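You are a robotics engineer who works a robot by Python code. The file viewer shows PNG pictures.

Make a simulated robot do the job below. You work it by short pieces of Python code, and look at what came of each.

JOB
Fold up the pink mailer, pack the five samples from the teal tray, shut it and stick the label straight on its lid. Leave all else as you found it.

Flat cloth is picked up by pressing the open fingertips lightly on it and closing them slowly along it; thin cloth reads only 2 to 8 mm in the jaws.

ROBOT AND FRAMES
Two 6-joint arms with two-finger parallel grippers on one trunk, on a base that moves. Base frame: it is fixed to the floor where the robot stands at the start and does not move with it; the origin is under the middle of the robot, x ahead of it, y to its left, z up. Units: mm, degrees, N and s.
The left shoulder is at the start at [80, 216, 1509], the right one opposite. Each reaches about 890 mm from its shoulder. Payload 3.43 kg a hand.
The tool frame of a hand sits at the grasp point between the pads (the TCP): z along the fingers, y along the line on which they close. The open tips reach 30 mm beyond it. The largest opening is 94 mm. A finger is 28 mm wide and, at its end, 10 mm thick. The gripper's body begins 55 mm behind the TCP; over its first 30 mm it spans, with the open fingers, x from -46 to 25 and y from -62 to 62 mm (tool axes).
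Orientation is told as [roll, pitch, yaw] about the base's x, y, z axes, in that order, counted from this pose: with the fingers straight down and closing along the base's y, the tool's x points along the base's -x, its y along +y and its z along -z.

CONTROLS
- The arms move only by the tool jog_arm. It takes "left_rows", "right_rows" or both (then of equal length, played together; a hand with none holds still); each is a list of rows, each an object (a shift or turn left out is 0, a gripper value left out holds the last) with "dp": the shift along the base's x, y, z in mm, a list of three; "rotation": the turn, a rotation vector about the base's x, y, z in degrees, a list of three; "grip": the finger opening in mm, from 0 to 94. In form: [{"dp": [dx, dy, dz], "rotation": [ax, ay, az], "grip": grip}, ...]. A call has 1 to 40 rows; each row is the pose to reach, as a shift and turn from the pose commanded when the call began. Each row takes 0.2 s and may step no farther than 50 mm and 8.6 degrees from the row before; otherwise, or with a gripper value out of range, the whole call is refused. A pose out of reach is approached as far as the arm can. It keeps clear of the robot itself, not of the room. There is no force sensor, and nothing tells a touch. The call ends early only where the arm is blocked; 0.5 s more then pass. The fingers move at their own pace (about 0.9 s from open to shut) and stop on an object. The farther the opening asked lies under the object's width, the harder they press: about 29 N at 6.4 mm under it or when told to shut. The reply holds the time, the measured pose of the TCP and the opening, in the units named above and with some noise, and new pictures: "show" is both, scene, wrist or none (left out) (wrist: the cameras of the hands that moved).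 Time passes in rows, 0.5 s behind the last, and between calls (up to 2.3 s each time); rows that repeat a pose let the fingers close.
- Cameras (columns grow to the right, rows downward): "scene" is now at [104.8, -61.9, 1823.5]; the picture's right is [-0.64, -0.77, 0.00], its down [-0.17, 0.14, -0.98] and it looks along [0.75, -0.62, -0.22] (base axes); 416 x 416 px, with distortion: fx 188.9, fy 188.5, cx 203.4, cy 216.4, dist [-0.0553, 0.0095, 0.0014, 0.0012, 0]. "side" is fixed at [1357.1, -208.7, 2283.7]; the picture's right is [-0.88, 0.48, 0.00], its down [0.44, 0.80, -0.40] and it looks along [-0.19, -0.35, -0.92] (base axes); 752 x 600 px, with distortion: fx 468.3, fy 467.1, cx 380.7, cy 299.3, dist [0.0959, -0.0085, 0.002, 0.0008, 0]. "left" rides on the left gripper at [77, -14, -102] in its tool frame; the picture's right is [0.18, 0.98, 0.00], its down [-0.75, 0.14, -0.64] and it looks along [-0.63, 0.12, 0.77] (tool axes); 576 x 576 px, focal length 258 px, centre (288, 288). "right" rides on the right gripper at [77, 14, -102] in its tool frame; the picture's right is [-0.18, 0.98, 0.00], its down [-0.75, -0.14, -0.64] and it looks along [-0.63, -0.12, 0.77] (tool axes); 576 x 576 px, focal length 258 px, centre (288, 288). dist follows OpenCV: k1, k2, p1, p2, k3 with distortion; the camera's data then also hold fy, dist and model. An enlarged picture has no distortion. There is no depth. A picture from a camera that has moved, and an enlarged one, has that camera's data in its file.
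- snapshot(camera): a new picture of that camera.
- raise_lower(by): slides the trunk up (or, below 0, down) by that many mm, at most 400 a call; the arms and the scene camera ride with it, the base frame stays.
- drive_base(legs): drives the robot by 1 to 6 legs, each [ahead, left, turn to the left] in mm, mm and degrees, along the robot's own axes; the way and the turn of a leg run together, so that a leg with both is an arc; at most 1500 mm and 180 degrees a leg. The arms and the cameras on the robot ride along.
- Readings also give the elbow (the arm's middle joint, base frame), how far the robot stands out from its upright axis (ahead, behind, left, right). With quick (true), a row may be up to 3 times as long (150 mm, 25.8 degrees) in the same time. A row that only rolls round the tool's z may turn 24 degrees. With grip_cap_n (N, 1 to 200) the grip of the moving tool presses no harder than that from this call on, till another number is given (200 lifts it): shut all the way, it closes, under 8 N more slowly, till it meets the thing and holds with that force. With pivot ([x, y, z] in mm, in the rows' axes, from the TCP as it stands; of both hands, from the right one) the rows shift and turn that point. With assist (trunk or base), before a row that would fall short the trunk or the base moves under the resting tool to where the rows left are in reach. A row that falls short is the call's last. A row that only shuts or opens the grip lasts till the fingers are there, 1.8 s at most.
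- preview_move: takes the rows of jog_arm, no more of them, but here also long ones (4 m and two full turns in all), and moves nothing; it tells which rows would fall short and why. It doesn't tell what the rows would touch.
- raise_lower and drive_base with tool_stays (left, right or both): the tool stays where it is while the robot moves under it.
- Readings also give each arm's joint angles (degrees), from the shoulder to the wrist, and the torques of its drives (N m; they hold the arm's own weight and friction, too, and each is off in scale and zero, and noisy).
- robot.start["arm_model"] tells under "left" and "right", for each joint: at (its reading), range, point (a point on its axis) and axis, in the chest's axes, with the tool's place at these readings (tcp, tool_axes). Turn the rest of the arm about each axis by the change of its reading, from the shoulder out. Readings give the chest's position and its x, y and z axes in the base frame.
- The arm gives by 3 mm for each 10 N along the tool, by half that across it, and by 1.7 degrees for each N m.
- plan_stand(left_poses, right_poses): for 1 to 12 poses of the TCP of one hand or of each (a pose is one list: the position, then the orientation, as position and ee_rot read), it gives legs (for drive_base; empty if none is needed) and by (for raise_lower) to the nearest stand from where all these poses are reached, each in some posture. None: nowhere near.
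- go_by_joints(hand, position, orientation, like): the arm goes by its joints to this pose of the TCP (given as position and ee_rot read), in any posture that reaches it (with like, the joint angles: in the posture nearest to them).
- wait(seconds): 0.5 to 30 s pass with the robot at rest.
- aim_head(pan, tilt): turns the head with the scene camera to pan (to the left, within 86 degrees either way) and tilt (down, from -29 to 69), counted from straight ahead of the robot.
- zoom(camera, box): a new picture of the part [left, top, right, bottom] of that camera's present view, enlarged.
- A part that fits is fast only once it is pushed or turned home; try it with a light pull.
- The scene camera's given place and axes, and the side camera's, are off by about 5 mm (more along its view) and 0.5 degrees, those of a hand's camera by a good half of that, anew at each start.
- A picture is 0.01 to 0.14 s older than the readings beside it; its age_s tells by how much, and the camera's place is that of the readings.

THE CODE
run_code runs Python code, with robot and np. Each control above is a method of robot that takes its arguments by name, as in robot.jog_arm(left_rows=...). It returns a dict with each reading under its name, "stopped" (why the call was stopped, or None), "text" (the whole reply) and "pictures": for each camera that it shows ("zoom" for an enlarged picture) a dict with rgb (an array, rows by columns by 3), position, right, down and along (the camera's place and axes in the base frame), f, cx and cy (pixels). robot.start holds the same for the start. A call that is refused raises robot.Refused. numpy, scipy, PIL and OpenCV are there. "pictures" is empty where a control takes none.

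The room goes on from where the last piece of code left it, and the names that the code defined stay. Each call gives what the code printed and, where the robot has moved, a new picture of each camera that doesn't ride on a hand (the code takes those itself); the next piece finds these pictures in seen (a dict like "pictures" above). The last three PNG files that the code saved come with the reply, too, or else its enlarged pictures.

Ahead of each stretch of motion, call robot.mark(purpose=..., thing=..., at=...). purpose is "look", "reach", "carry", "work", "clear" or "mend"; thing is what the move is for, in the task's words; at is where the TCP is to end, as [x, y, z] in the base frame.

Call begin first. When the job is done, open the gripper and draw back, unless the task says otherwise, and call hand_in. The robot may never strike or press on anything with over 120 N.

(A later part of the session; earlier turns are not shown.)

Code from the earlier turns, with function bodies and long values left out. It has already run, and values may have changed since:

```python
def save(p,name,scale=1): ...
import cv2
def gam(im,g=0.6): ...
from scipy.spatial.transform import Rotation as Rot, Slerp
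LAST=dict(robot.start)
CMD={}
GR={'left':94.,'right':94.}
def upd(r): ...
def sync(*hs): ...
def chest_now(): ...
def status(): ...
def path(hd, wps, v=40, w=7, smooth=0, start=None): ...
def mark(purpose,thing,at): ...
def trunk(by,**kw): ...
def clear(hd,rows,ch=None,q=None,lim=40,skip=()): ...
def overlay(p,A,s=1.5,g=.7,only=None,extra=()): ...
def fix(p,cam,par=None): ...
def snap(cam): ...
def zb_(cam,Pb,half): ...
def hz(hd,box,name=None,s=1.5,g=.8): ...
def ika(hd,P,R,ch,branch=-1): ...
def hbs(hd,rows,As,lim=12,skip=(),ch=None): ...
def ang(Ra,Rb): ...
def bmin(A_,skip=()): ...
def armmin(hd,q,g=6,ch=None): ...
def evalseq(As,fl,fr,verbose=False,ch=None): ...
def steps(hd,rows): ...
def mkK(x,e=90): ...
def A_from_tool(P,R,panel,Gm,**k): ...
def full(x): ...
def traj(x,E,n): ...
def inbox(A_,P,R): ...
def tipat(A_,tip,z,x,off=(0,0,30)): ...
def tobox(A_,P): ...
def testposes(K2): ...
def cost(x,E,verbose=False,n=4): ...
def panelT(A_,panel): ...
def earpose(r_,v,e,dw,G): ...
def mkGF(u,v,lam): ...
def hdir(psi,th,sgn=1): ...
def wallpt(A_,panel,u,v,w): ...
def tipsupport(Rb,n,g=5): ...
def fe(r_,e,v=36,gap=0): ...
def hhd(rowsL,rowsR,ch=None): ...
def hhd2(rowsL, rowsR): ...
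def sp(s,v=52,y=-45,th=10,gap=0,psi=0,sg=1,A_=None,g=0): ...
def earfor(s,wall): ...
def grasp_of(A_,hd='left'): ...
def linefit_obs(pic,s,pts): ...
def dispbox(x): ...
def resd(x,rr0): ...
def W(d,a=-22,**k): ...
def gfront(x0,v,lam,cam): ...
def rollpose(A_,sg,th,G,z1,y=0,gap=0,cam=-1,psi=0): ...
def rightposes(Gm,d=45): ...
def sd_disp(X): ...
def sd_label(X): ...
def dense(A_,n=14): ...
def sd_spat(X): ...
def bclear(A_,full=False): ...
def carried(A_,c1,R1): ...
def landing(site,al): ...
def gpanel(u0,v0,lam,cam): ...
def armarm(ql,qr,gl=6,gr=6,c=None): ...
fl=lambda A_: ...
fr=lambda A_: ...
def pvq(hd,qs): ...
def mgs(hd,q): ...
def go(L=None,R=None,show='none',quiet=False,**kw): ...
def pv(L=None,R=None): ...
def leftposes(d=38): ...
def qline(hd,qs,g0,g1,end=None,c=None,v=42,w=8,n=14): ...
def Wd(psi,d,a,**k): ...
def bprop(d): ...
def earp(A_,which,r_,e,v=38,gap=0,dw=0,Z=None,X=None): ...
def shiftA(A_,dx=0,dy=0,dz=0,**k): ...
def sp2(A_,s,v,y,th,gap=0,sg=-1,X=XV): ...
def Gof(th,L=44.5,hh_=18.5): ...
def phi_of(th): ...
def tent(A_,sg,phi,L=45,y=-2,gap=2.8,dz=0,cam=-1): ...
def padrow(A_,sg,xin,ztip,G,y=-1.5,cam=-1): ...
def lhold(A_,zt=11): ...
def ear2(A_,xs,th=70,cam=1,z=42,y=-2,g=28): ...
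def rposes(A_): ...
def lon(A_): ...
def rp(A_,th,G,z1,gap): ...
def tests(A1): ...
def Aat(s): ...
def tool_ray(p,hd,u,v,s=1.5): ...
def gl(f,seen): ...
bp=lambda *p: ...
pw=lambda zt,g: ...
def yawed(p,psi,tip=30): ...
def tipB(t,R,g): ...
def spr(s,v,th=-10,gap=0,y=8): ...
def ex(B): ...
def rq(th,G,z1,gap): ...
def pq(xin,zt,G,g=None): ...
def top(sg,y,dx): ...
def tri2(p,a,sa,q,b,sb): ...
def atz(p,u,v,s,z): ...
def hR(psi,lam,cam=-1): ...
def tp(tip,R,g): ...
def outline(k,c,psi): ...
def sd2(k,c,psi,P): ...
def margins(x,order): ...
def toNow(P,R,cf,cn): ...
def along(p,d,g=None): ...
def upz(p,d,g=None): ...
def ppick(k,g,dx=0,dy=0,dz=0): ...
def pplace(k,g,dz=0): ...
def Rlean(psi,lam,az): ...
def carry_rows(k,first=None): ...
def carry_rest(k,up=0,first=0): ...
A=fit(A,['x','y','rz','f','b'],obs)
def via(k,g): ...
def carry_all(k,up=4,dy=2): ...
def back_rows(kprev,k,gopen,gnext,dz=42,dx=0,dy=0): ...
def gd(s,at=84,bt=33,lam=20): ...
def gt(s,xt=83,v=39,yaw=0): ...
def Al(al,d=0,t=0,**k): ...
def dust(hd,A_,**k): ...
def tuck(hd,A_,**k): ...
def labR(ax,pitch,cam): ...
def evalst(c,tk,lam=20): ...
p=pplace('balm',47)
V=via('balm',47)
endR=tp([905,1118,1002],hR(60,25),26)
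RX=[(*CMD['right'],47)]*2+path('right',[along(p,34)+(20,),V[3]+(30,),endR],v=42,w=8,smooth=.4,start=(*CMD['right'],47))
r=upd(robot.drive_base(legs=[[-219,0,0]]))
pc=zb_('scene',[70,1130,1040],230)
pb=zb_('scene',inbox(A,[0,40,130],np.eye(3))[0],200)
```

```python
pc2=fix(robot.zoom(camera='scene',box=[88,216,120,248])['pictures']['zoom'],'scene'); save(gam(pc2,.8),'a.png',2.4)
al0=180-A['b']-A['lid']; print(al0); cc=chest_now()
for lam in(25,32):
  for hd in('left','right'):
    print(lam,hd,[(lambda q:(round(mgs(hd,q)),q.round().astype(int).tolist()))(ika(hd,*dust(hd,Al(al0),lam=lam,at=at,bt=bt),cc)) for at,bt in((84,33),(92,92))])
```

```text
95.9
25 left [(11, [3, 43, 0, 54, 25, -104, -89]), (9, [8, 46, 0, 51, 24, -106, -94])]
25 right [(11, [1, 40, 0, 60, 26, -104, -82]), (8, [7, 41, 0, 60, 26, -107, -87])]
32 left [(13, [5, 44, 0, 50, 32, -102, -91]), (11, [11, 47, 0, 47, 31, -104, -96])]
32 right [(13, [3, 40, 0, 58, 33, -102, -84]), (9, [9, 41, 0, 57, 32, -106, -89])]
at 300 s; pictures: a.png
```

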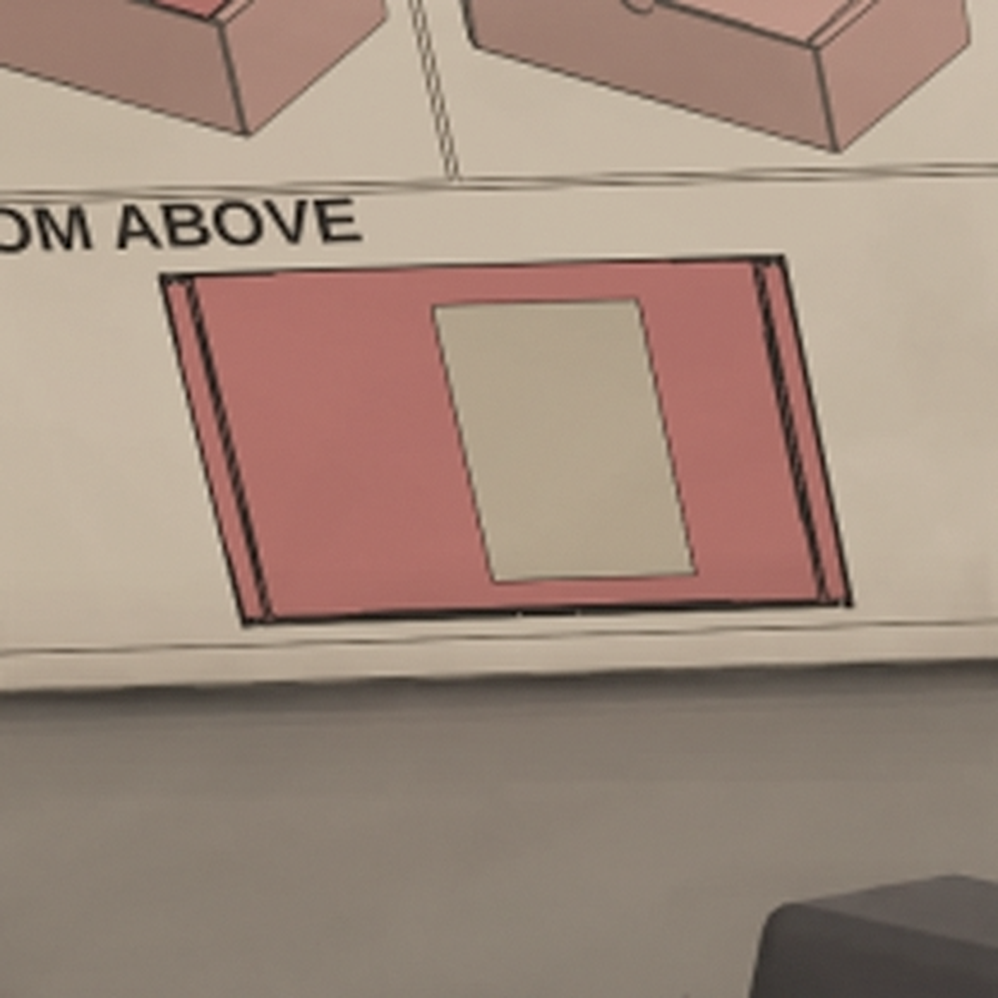

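```python
Hc=cv2.getPerspectiveTransform(np.float32([(161,275),(784,257),(852,606),(244,626)]),np.float32([(-114,73),(114,73),(114,-73),(-114,-73)]))
print(cv2.perspectiveTransform(np.float32([[(433,306),(638,299),(696,574),(495,582)]]),Hc).round(1))
LAMD=25
def dboth(A_,g,**k): return [(*dust(hd,A_,lam=LAMD,**k),g) for hd in('left','right')]
preL,preR=dboth(Al(al0),26,at=92,bt=96)
def to_pre(hd,pre):
    q0=np.array(LAST[hd+'_joint angles']); q1=ika(hd,pre[0],pre[1],cc); s=1 if hd=='right' else -1
    mid=(pre[0]+[s*35,-70,-8],pre[1]); qm=ika(hd,*mid,cc); qm[5]=max(qm[5],-108)
    return qline(hd,[q0,qm,q1],GR[hd],26,end=pre,v=44,w=8)
LP,RP=to_pre('left',preL),to_pre('right',preR)
clear('left',LP); clear('right',RP); hbs('left',LP,A,lim=25); hbs('right',RP,A,lim=25); pv(LP,RP)
seq=[(al0,0),(94,20),(91,45),(87,70),(83,90),(77,100),(66,100),(55,100),(47,100),(41,99)]
As=[Al(a,d) for a,d in seq]; LD=[dboth(a,0)[0] for a in As]; RD_=[dboth(a,0)[1] for a in As]
clear('left',LD,q=ika('left',*LD[0][:2],cc)); clear('right',RD_,q=ika('right',*RD_[0][:2],cc))
hbs('left',[(a,b,7) for a,b,_ in LD],As,lim=20,skip=[('dl','fing')]); hbs('right',[(a,b,7) for a,b,_ in RD_],As,lim=20,skip=[('dr','fing')]); hhd2(LD,RD_)
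```

```text
[[[-17.9  57.2]
  [ 57.4  57.6]
  [ 58.  -57.3]
  [-17.3 -57.9]]]
left n 12 ikerr 0.0 jump 15 min [   9.  -10.    0.   51.   20. -108.  -96.] max [ 25.  46.   0. 133.  25. -93. -35.] end [   9.   46.    0.   51.   24. -106.  -94.]
  clearances {'card': (34, 'hand', 9)}
right n 8 ikerr 0.0 jump 14 min [   7.  -11.    0.   60.   24. -108.  -88.] max [  11.   41.    0.  130.   26. -106.  -61.] end [   7.   41.    0.   60.   26. -107.  -88.]
  clearances {}
   left to blank {}
   right to blank {}
  preview: every row is in reach
left n 10 ikerr 0.0 jump 28 min [ -24.  -12.    0.   54.  -67. -104.  -89.] max [  3.  43.   0. 108.  25. -28.  79.] end [-24. -12.   0.  95. -67. -28.  79.]
  clearances {}
right n 10 ikerr 0.0 jump 28 min [ -32.   -9.    0.   60.  -72. -104.  -82.] max [  1.  40.   0. 106.  26. -38.  86.] end [-32.  -9.   0.  93. -72. -38.  86.]
  clearances {}
   left to blank {('lid', 'fing'): (19.1, 8), ('sl', 'fing'): (16.2, 9), ('pl', 'fing'): (14.6, 9), ('il', 'fing'): (14.6, 9)}
   right to blank {('lid', 'fing'): (19.1, 8), ('sr', 'fing'): (16.2, 9), ('pr', 'fing'): (14.6, 9), ('ir', 'fing'): (14.6, 9)}
   L-R {}
at 300 s; pictures: scene, side
```

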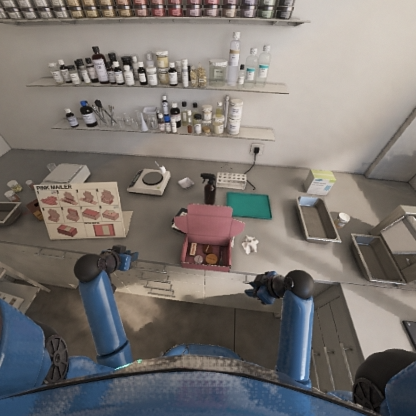

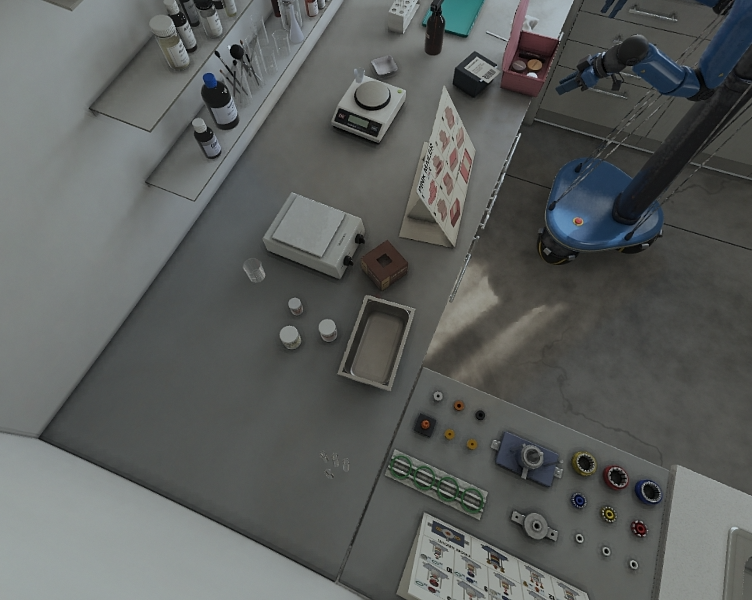

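```python
preL,preR=dboth(Al(al0),26,at=90,bt=88)
def to_pre(hd,pre):
    q0=np.array(LAST[hd+'_joint angles']); q1=ika(hd,pre[0],pre[1],cc); s=1 if hd=='right' else -1
    mid=(pre[0]+[s*20,-70,-8],pre[1]); qm=ika(hd,*mid,cc); qm[5]=max(qm[5],-108)
    return qline(hd,[q0,qm,q1],GR[hd],26,end=pre,v=44,w=8)
LP,RP=to_pre('left',preL),to_pre('right',preR)
RP=qline('right',[np.array(LAST['right_joint angles']),(lambda q:np.r_[q[:5],max(q[5],-108),q[6]])(ika('right',preR[0]+[20,-70,-8],preR[1],cc)),ika('right',*preR[:2],cc)],26,26,end=preR,v=30,w=8)
clear('left',LP); clear('right',RP); hbs('left',LP,A,lim=25); hbs('right',RP,A,lim=25)
if pv(LP,RP):
    mark('reach','dust flaps of the pink mailer',dboth(Al(al0),0)[1][0]); r=go(L=LP,R=RP)
    pl=snap('left'); pr=snap('right'); save(overlay(pl,A,1.5,only=['lid','dl','tuck']),'a.png'); save(overlay(pr,A,1.5,only=['lid','dr','tuck']),'b.png')
```

```text
left n 12 ikerr 0.0 jump 19 min [   8.  -10.    0.   51.   20. -108.  -94.] max [ 24.  45.   0. 133.  25. -93. -34.] end [   8.   45.    0.   51.   25. -105.  -94.]
  clearances {}
right n 11 ikerr 0.0 jump 12 min [   6.  -13.    0.   60.   24. -108.  -87.] max [   9.   41.    0.  132.   27. -106.  -58.] end [   6.   41.    0.   60.   26. -107.  -87.]
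  clearances {}
   left to blank {('dl', 'fing'): (21.4, 11)}
   right to blank {('dr', 'fing'): (21.4, 10)}
  preview: every row is in reach
t 303.6 chest [ 782.1  539.7 1502.3] head 3.15
left P [ 534.4 1177.1 1089.4] err [ 0.7 -2.6  1.4] rerr [-0.2 -0.3 -0. ] z [0.43, -0.09, -0.9] x [-0.9, -0.07, -0.42] gap 26.0 q [8.0, 45.0, 0.0, 53.0, 25.0, -106.0, -93.0] tq [0.52, 15.07, 0.27, 6.78, 0.28, -0.14, -0.01]
right P [ 941.1 1190.3 1088.6] err [1.1 0.7 0.6] rerr [-0.3  0.1  0.1] z [-0.42, -0.11, -0.9] x [0.91, -0.02, -0.42] gap 26.1 q [6.0, 40.0, 0.0, 60.0, 26.0, -107.0, -87.0] tq [0.31, 22.28, 0.58, 10.11, 0.5, -0.17, 0.08]
at 304 s; pictures: scene, side, a.png, b.png
```

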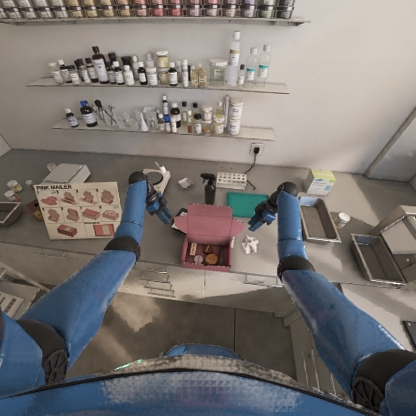

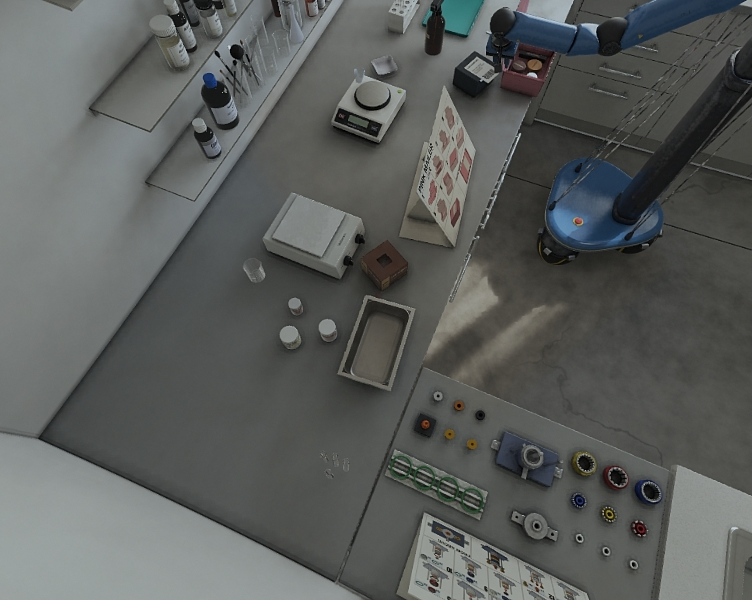

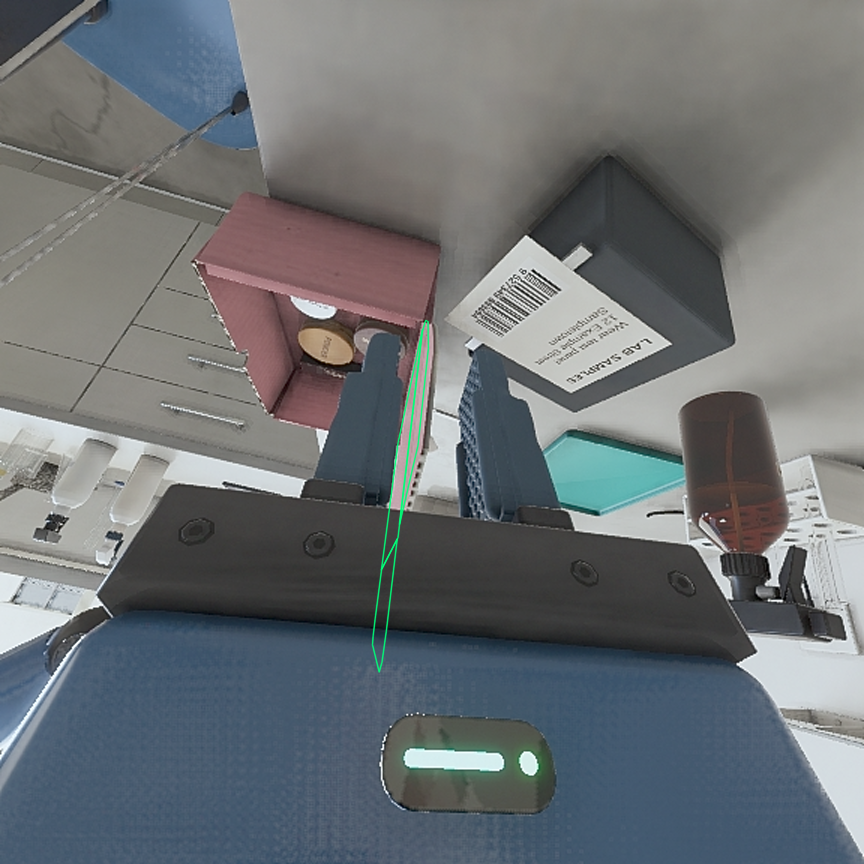

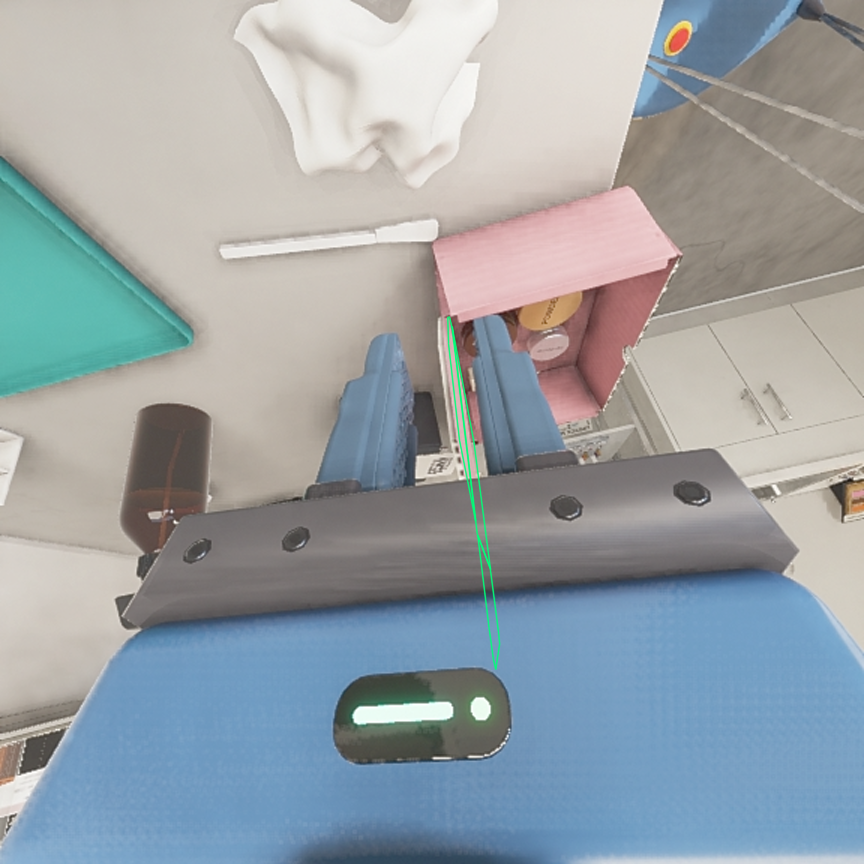

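```python
plab=hz('left',[280,130,470,320]); save(gam(plab,.9),'a.png',1.5)
gL,gR=dboth(Al(al0),24)
LG=path('left',[gL],v=20)+[(gL[0],gL[1],0)]*2; RG=path('right',[gR],v=20)+[(gR[0],gR[1],0)]*2
if pv(LG,RG):
    r=go(L=LG,R=RG,grip_cap_n=200)
    pb=zb_('scene',inbox(A,[0,40,130],np.eye(3))[0],200); save(overlay(pb,A,2.4,only=['base','front','lid','tuck','dr','dl']),'b.png')
```

```text
preview: every row is in reach
t 305.4 chest [ 782.   539.5 1502.3] head 3.15
left P [ 588.8 1178.8 1083.4] err [ 0.1 -1.6  1.4] rerr [-0.2 -0.2 -0.1] z [0.43, -0.09, -0.9] x [-0.9, -0.06, -0.42] gap 6.5 q [3.0, 43.0, 0.0, 55.0, 25.0, -105.0, -88.0] tq [0.41, 14.6, 0.55, 7.77, 0.45, -0.23, 0.12]
right P [ 884.3 1189.5 1083.1] err [-0.7  1.8  1.1] rerr [-0.2  0.   0. ] z [-0.42, -0.11, -0.9] x [0.91, -0.02, -0.42] gap 6.3 q [1.0, 40.0, 0.0, 60.0, 26.0, -104.0, -82.0] tq [0.74, 22.38, 0.61, 10.06, 0.53, 0.03, 0.1]
at 305 s; pictures: scene, side, a.png, b.png
```

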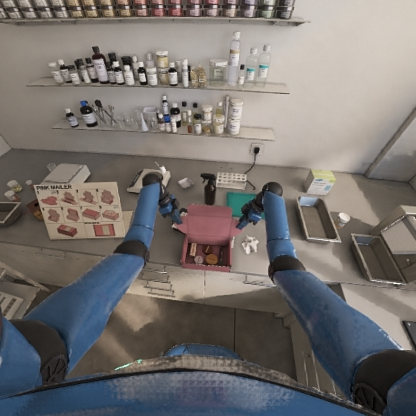

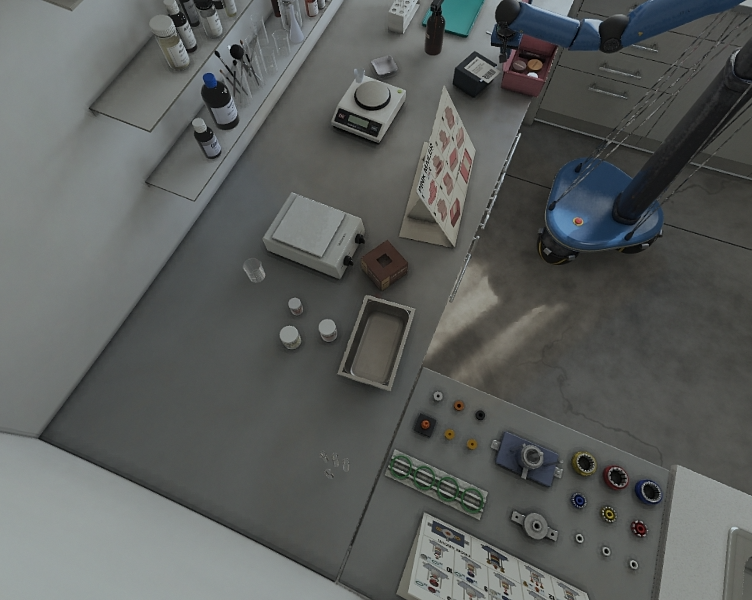

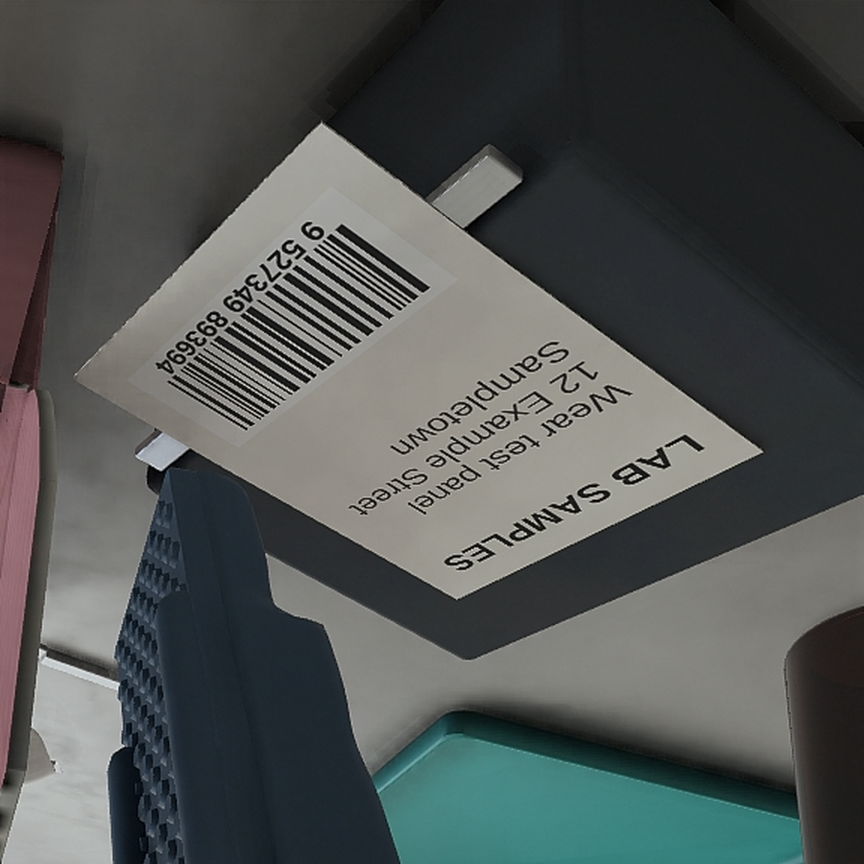

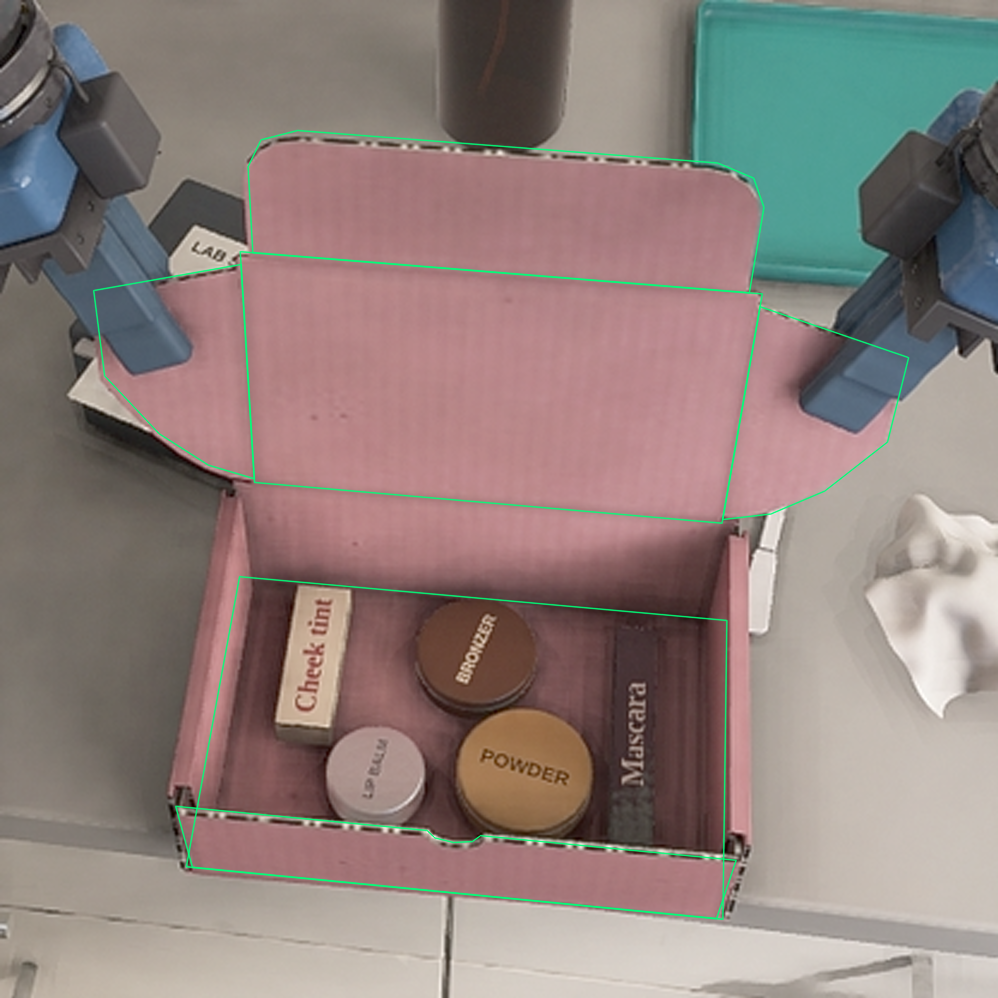

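```python
def seqrows(keys,fn,w=7.0,v=30):
    """keys: parameter tuples; fn(params)->list of rows (one per hand); even steps"""
    K=np.array(keys,float); t=np.linspace(0,len(K)-1,40*(len(K)-1)+1); Pm=np.stack([np.interp(t,np.arange(len(K)),K[:,i]) for i in range(K.shape[1])],1)
    F=[fn(p) for p in Pm]; c=[0]
    for a,b in zip(F,F[1:]): c.append(c[-1]+max(max(np.linalg.norm(x[0]-y[0])/v,np.degrees(Rot.from_matrix(x[1]@y[1].T).magnitude())/w) for x,y in zip(a,b))+1e-6)
    n=int(np.ceil(c[-1])); tt=np.interp(np.linspace(0,c[-1],n+1)[1:],c,t); Pn=np.stack([np.interp(tt,np.arange(len(K)),K[:,i]) for i in range(K.shape[1])],1)
    out=[fn(p) for p in Pn]; return [[o[i] for o in out] for i in range(len(out[0]))],Pn
(LD,RD_),Pn=seqrows([(al0,0),(94,20),(91,45),(87,70),(83,90),(76,100)],lambda p:dboth(Al(*p),0))
print(len(LD))
if pv(LD,RD_):
    mark('work','dust flaps of the pink mailer',RD_[-1][0]); r=go(L=LD,R=RD_); Ac=Al(76,100)
    pl=snap('left'); pr=snap('right'); save(overlay(pl,Ac,1.5,only=['lid','dl','pl','back']),'a.png'); save(overlay(pr,Ac,1.5,only=['lid','dr','pr','back']),'b.png')
    pb=zb_('scene',inbox(A,[0,20,120],np.eye(3))[0],200); save(overlay(pb,Ac,2.4,only=['base','front','lid','tuck','dr','dl']),'c.png')
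```

```text
15
  preview: every row is in reach
t 309.5 chest [ 781.7  537.5 1502.7] head 3.14
left P [ 645.3 1097.7 1070.3] err [ 1.  -2.1  1.9] rerr [0.1 0.1 0. ] z [-0.09, 0.62, -0.78] x [0.18, -0.76, -0.63] gap 6.5 q [-18.0, 5.0, 0.0, 107.0, -15.0, -76.0, 26.0] tq [1.33, 6.52, -0.21, 5.54, -0.1, 0.27, 0.27]
right P [ 834.3 1103.1 1069.1] err [ 1.  -1.3  0.7] rerr [ 0.2 -0.   0.6] z [0.05, 0.63, -0.78] x [-0.13, -0.77, -0.63] gap 6.3 q [-23.0, 6.0, 0.0, 105.0, -20.0, -78.0, 34.0] tq [1.2, 13.5, 0.62, 10.35, -0.57, 1.01, 0.14]
at 309 s; pictures: scene, side, a.png, b.png, c.png
```

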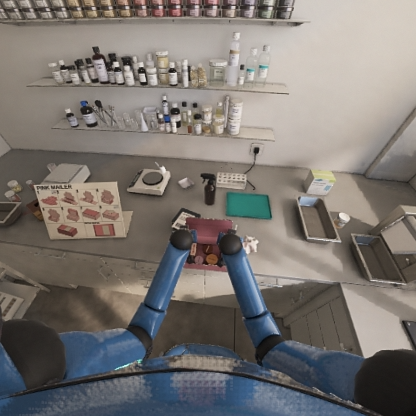

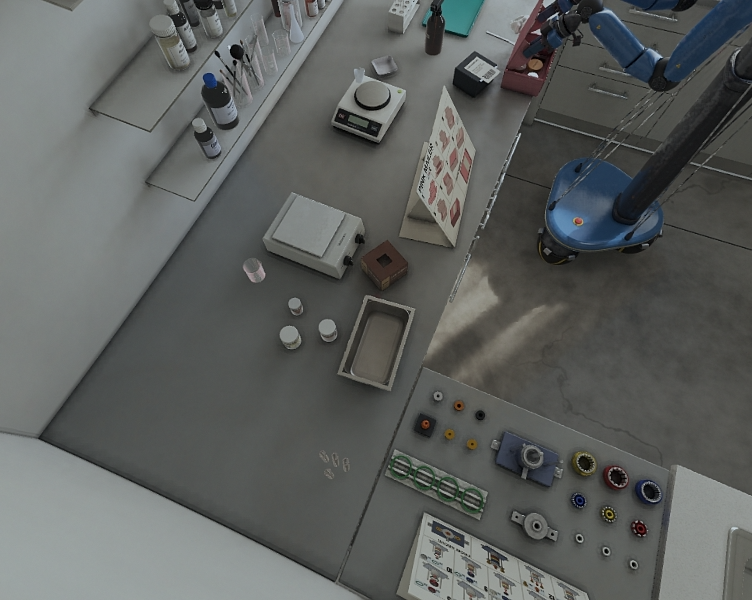

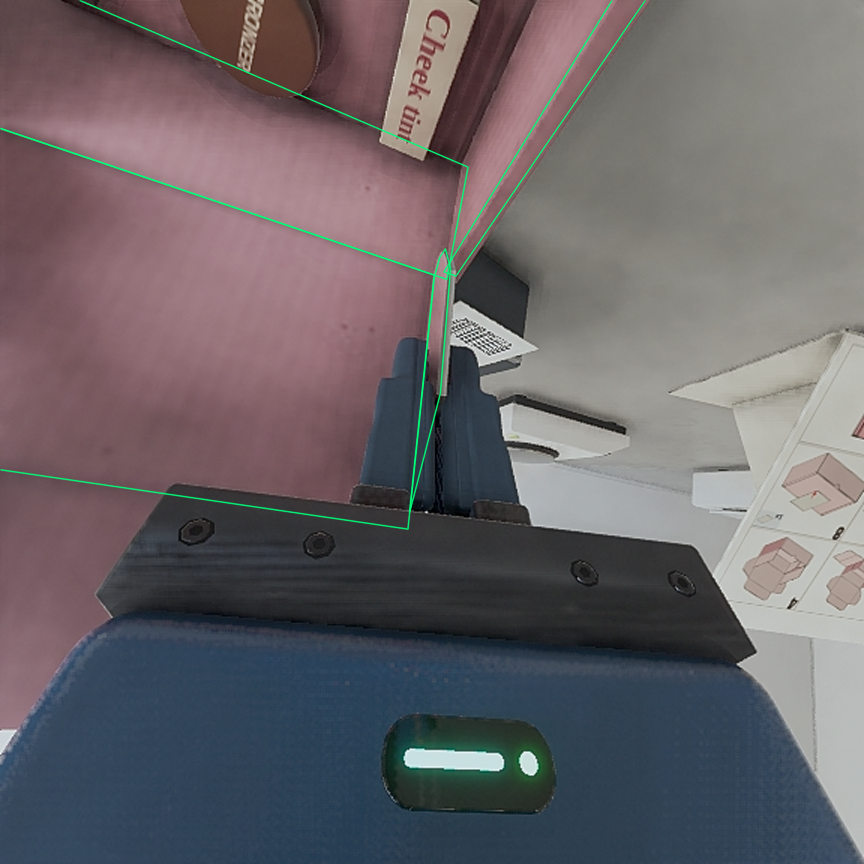

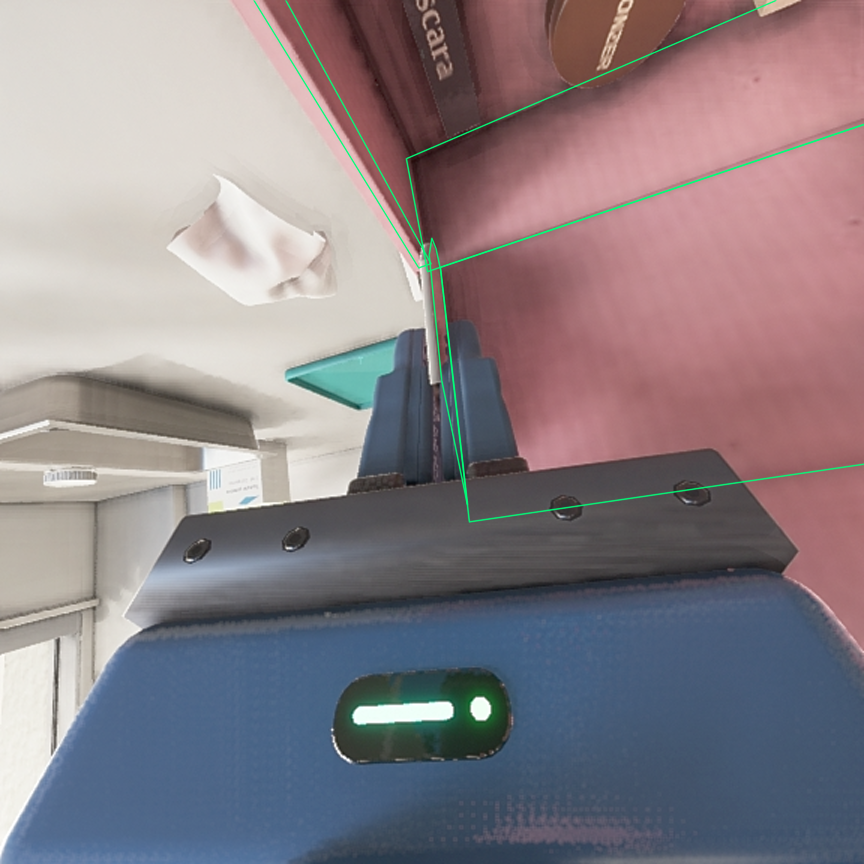

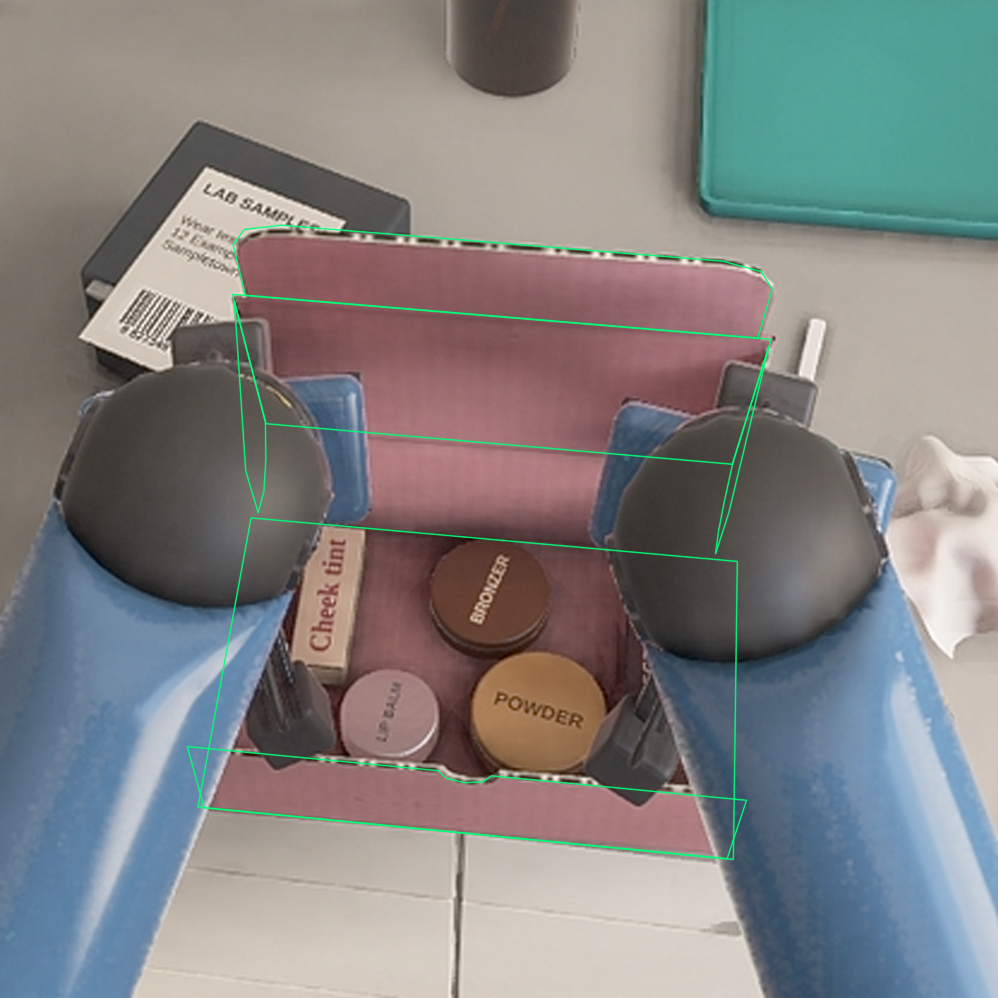

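```python
p1=hz('left',[255,135,345,225]); save(overlay(p1,Ac,1.5,1,only=['dl','pl']),'a.png')
p2=hz('right',[240,130,330,220]); save(overlay(p2,Ac,1.5,1,only=['dr','pr']),'b.png')
```

```text
at 309 s; pictures: a.png, b.png
```

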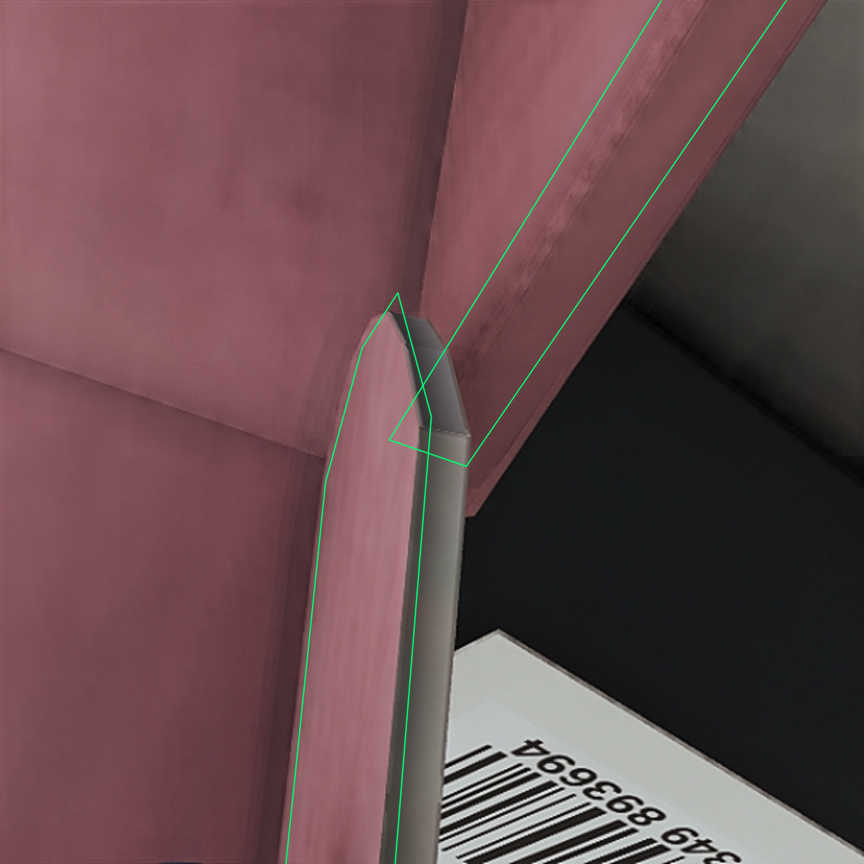

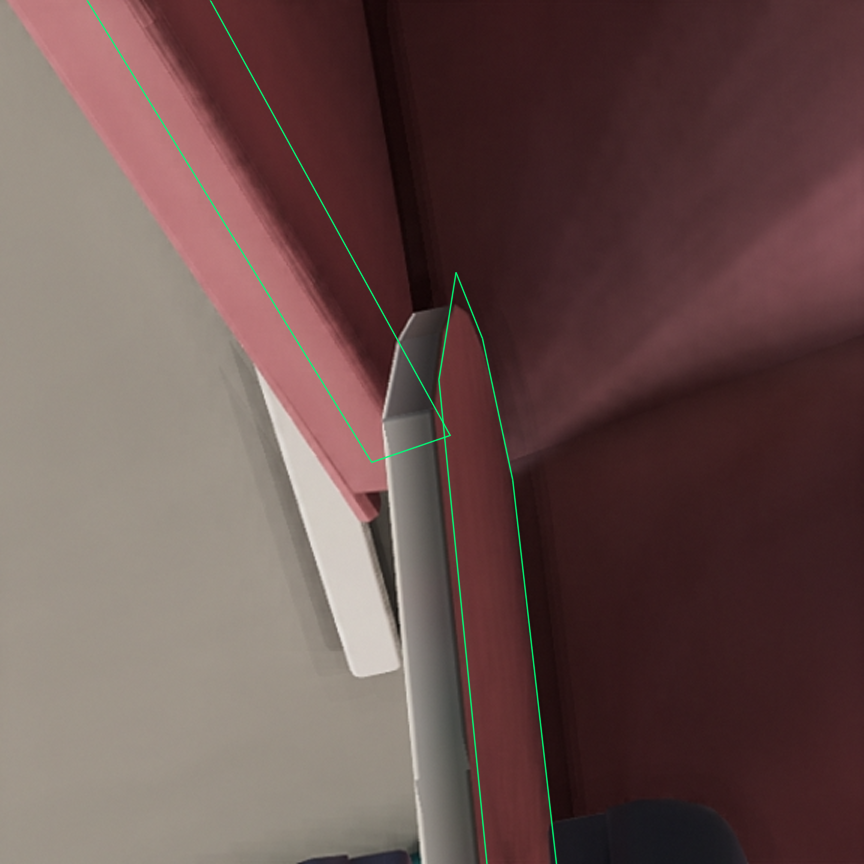

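```python
(LD,RD_),Pn=seqrows([(76,100),(66,100),(55,100),(47,99),(41,97)],lambda p:dboth(Al(*p),0),w=5,v=20)
print(len(LD))
if pv(LD,RD_):
    mark('work','lid of the pink mailer',RD_[-1][0]); r=go(L=LD,R=RD_); Ac=Al(41,97)
    pl=snap('left'); pr=snap('right'); save(overlay(pl,Ac,1.5,only=['lid','dl','pl','front']),'a.png'); save(overlay(pr,Ac,1.5,only=['lid','dr','pr','front']),'b.png')
    pb=zb_('scene',inbox(A,[0,-20,100],np.eye(3))[0],190); save(overlay(pb,Ac,2.4,only=['base','front','lid','tuck']),'c.png')
```

```text
8
  preview: every row is in reach
t 311.6 chest [ 781.5  538.1 1502.7] head 3.14
left P [ 643.3 1057.  1012. ] err [0.3 0.4 1.9] rerr [ 0.3  0.1 -0.1] z [-0.07, 0.96, -0.27] x [0.11, -0.26, -0.96] gap 6.5 q [-24.0, -12.0, 0.0, 96.0, -67.0, -26.0, 77.0] tq [0.38, 2.51, 0.05, 6.12, -0.04, 0.05, 0.26]
right P [ 837.2 1062.1 1009.4] err [ 0.4  0.7 -0.7] rerr [ 0.1 -0.1  0.1] z [0.03, 0.96, -0.28] x [-0.1, -0.27, -0.96] gap 6.3 q [-31.0, -10.0, 0.0, 93.0, -72.0, -37.0, 84.0] tq [0.78, 7.49, 0.62, 11.43, -0.64, 0.46, 0.09]
at 312 s; pictures: scene, side, a.png, b.png, c.png
```

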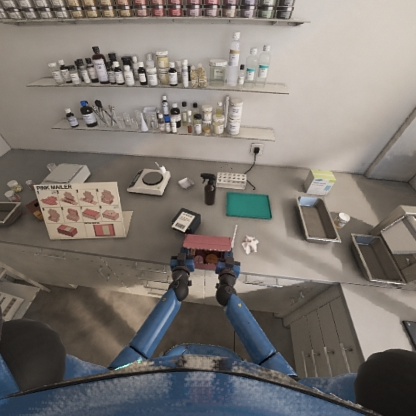

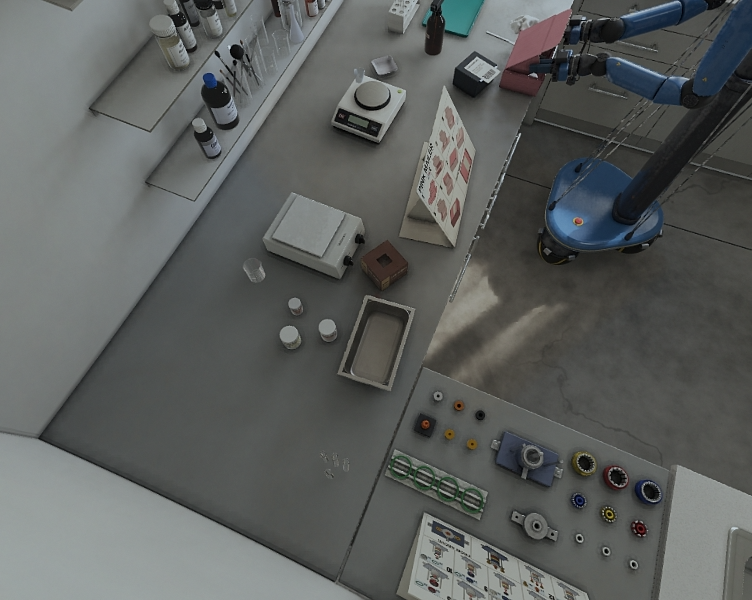

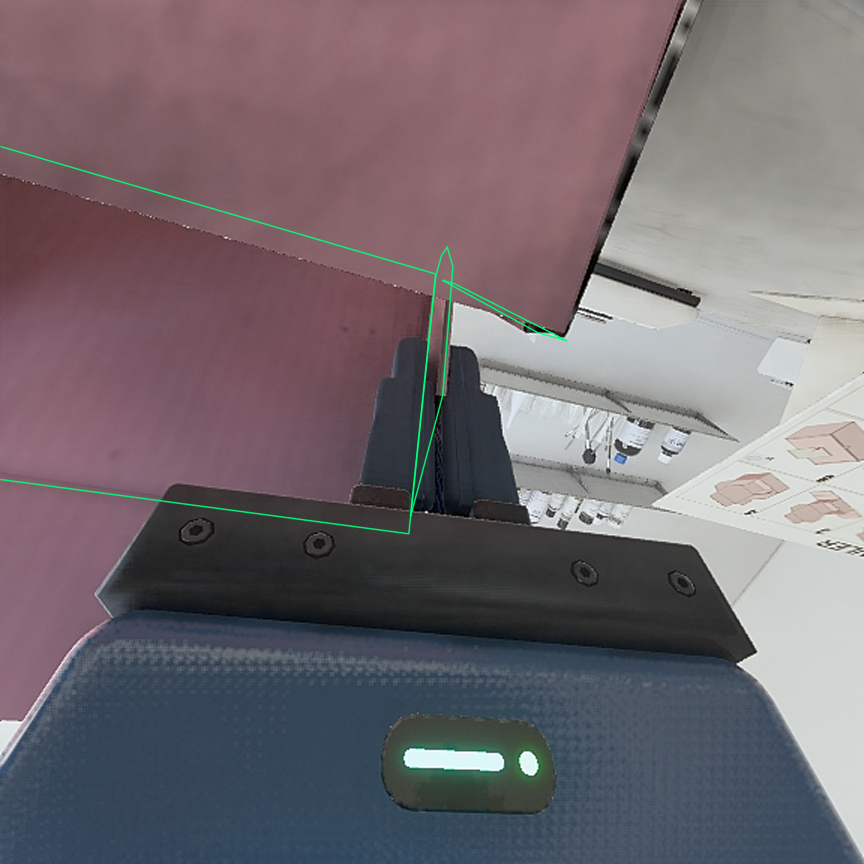

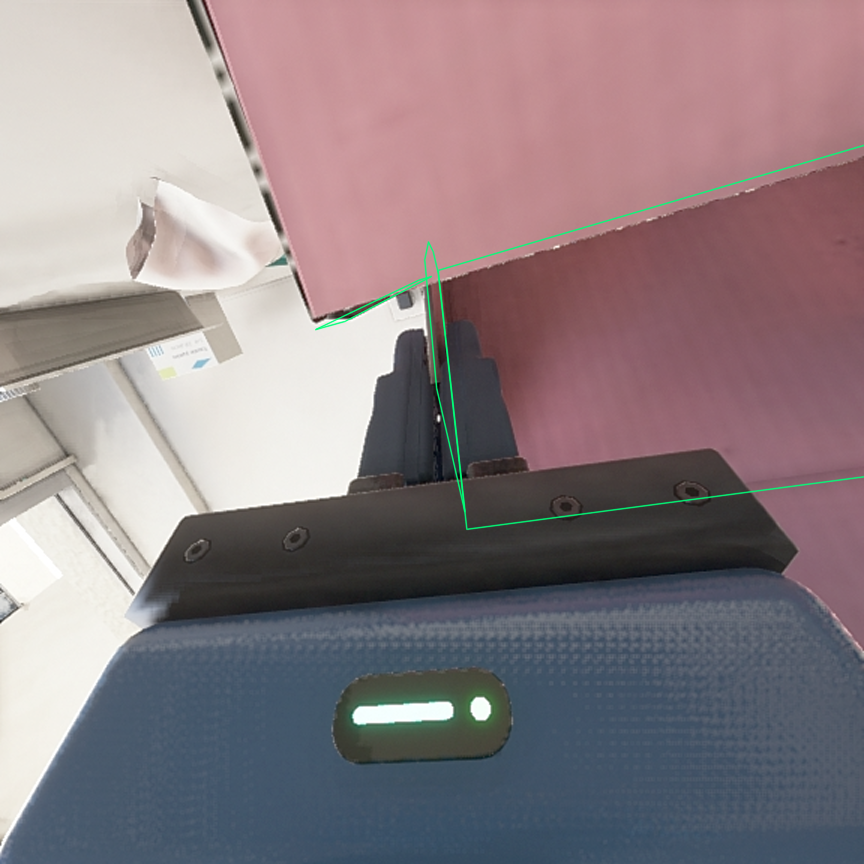

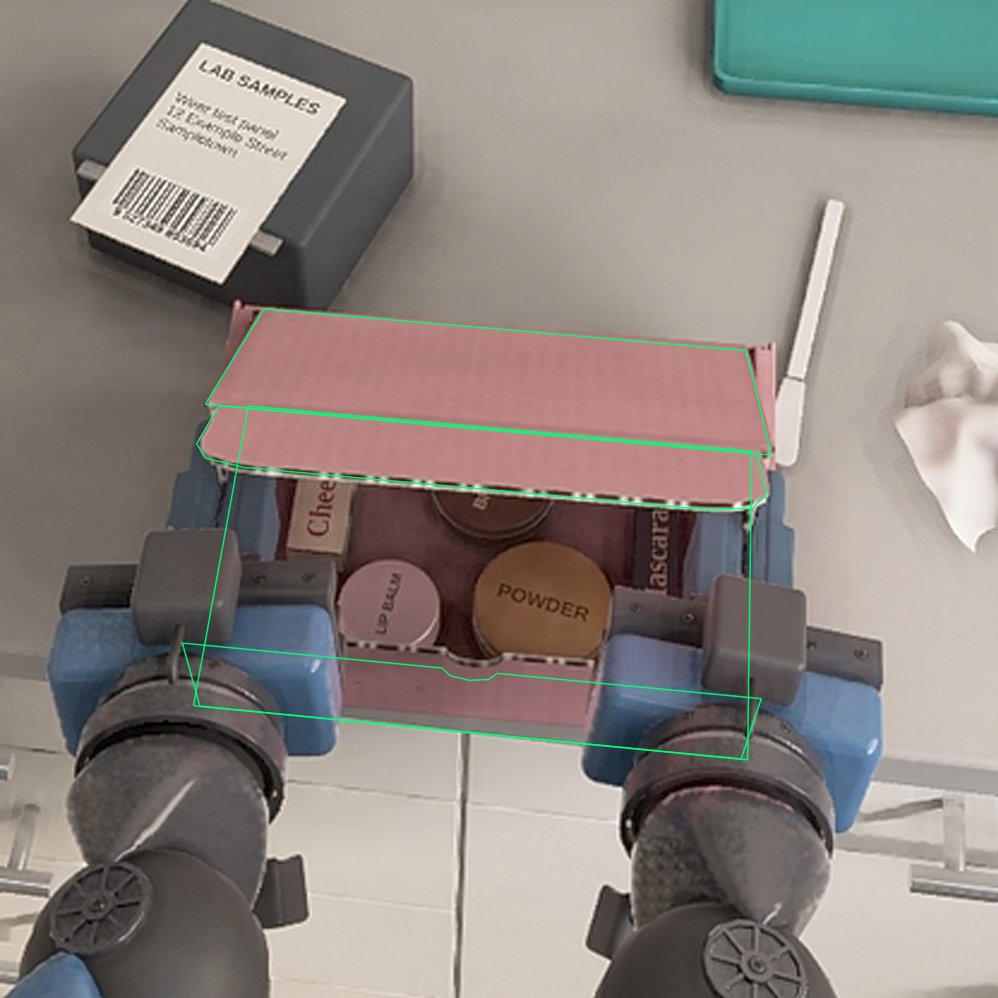

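```python
ps=zb_('side',inbox(A,[-60,0,90],np.eye(3))[0],150); save(overlay(ps,Ac,1.3,.55,only=['base','front','lid','tuck','dl','sl']),'a.png')
```

```text
at 312 s; pictures: a.png
```

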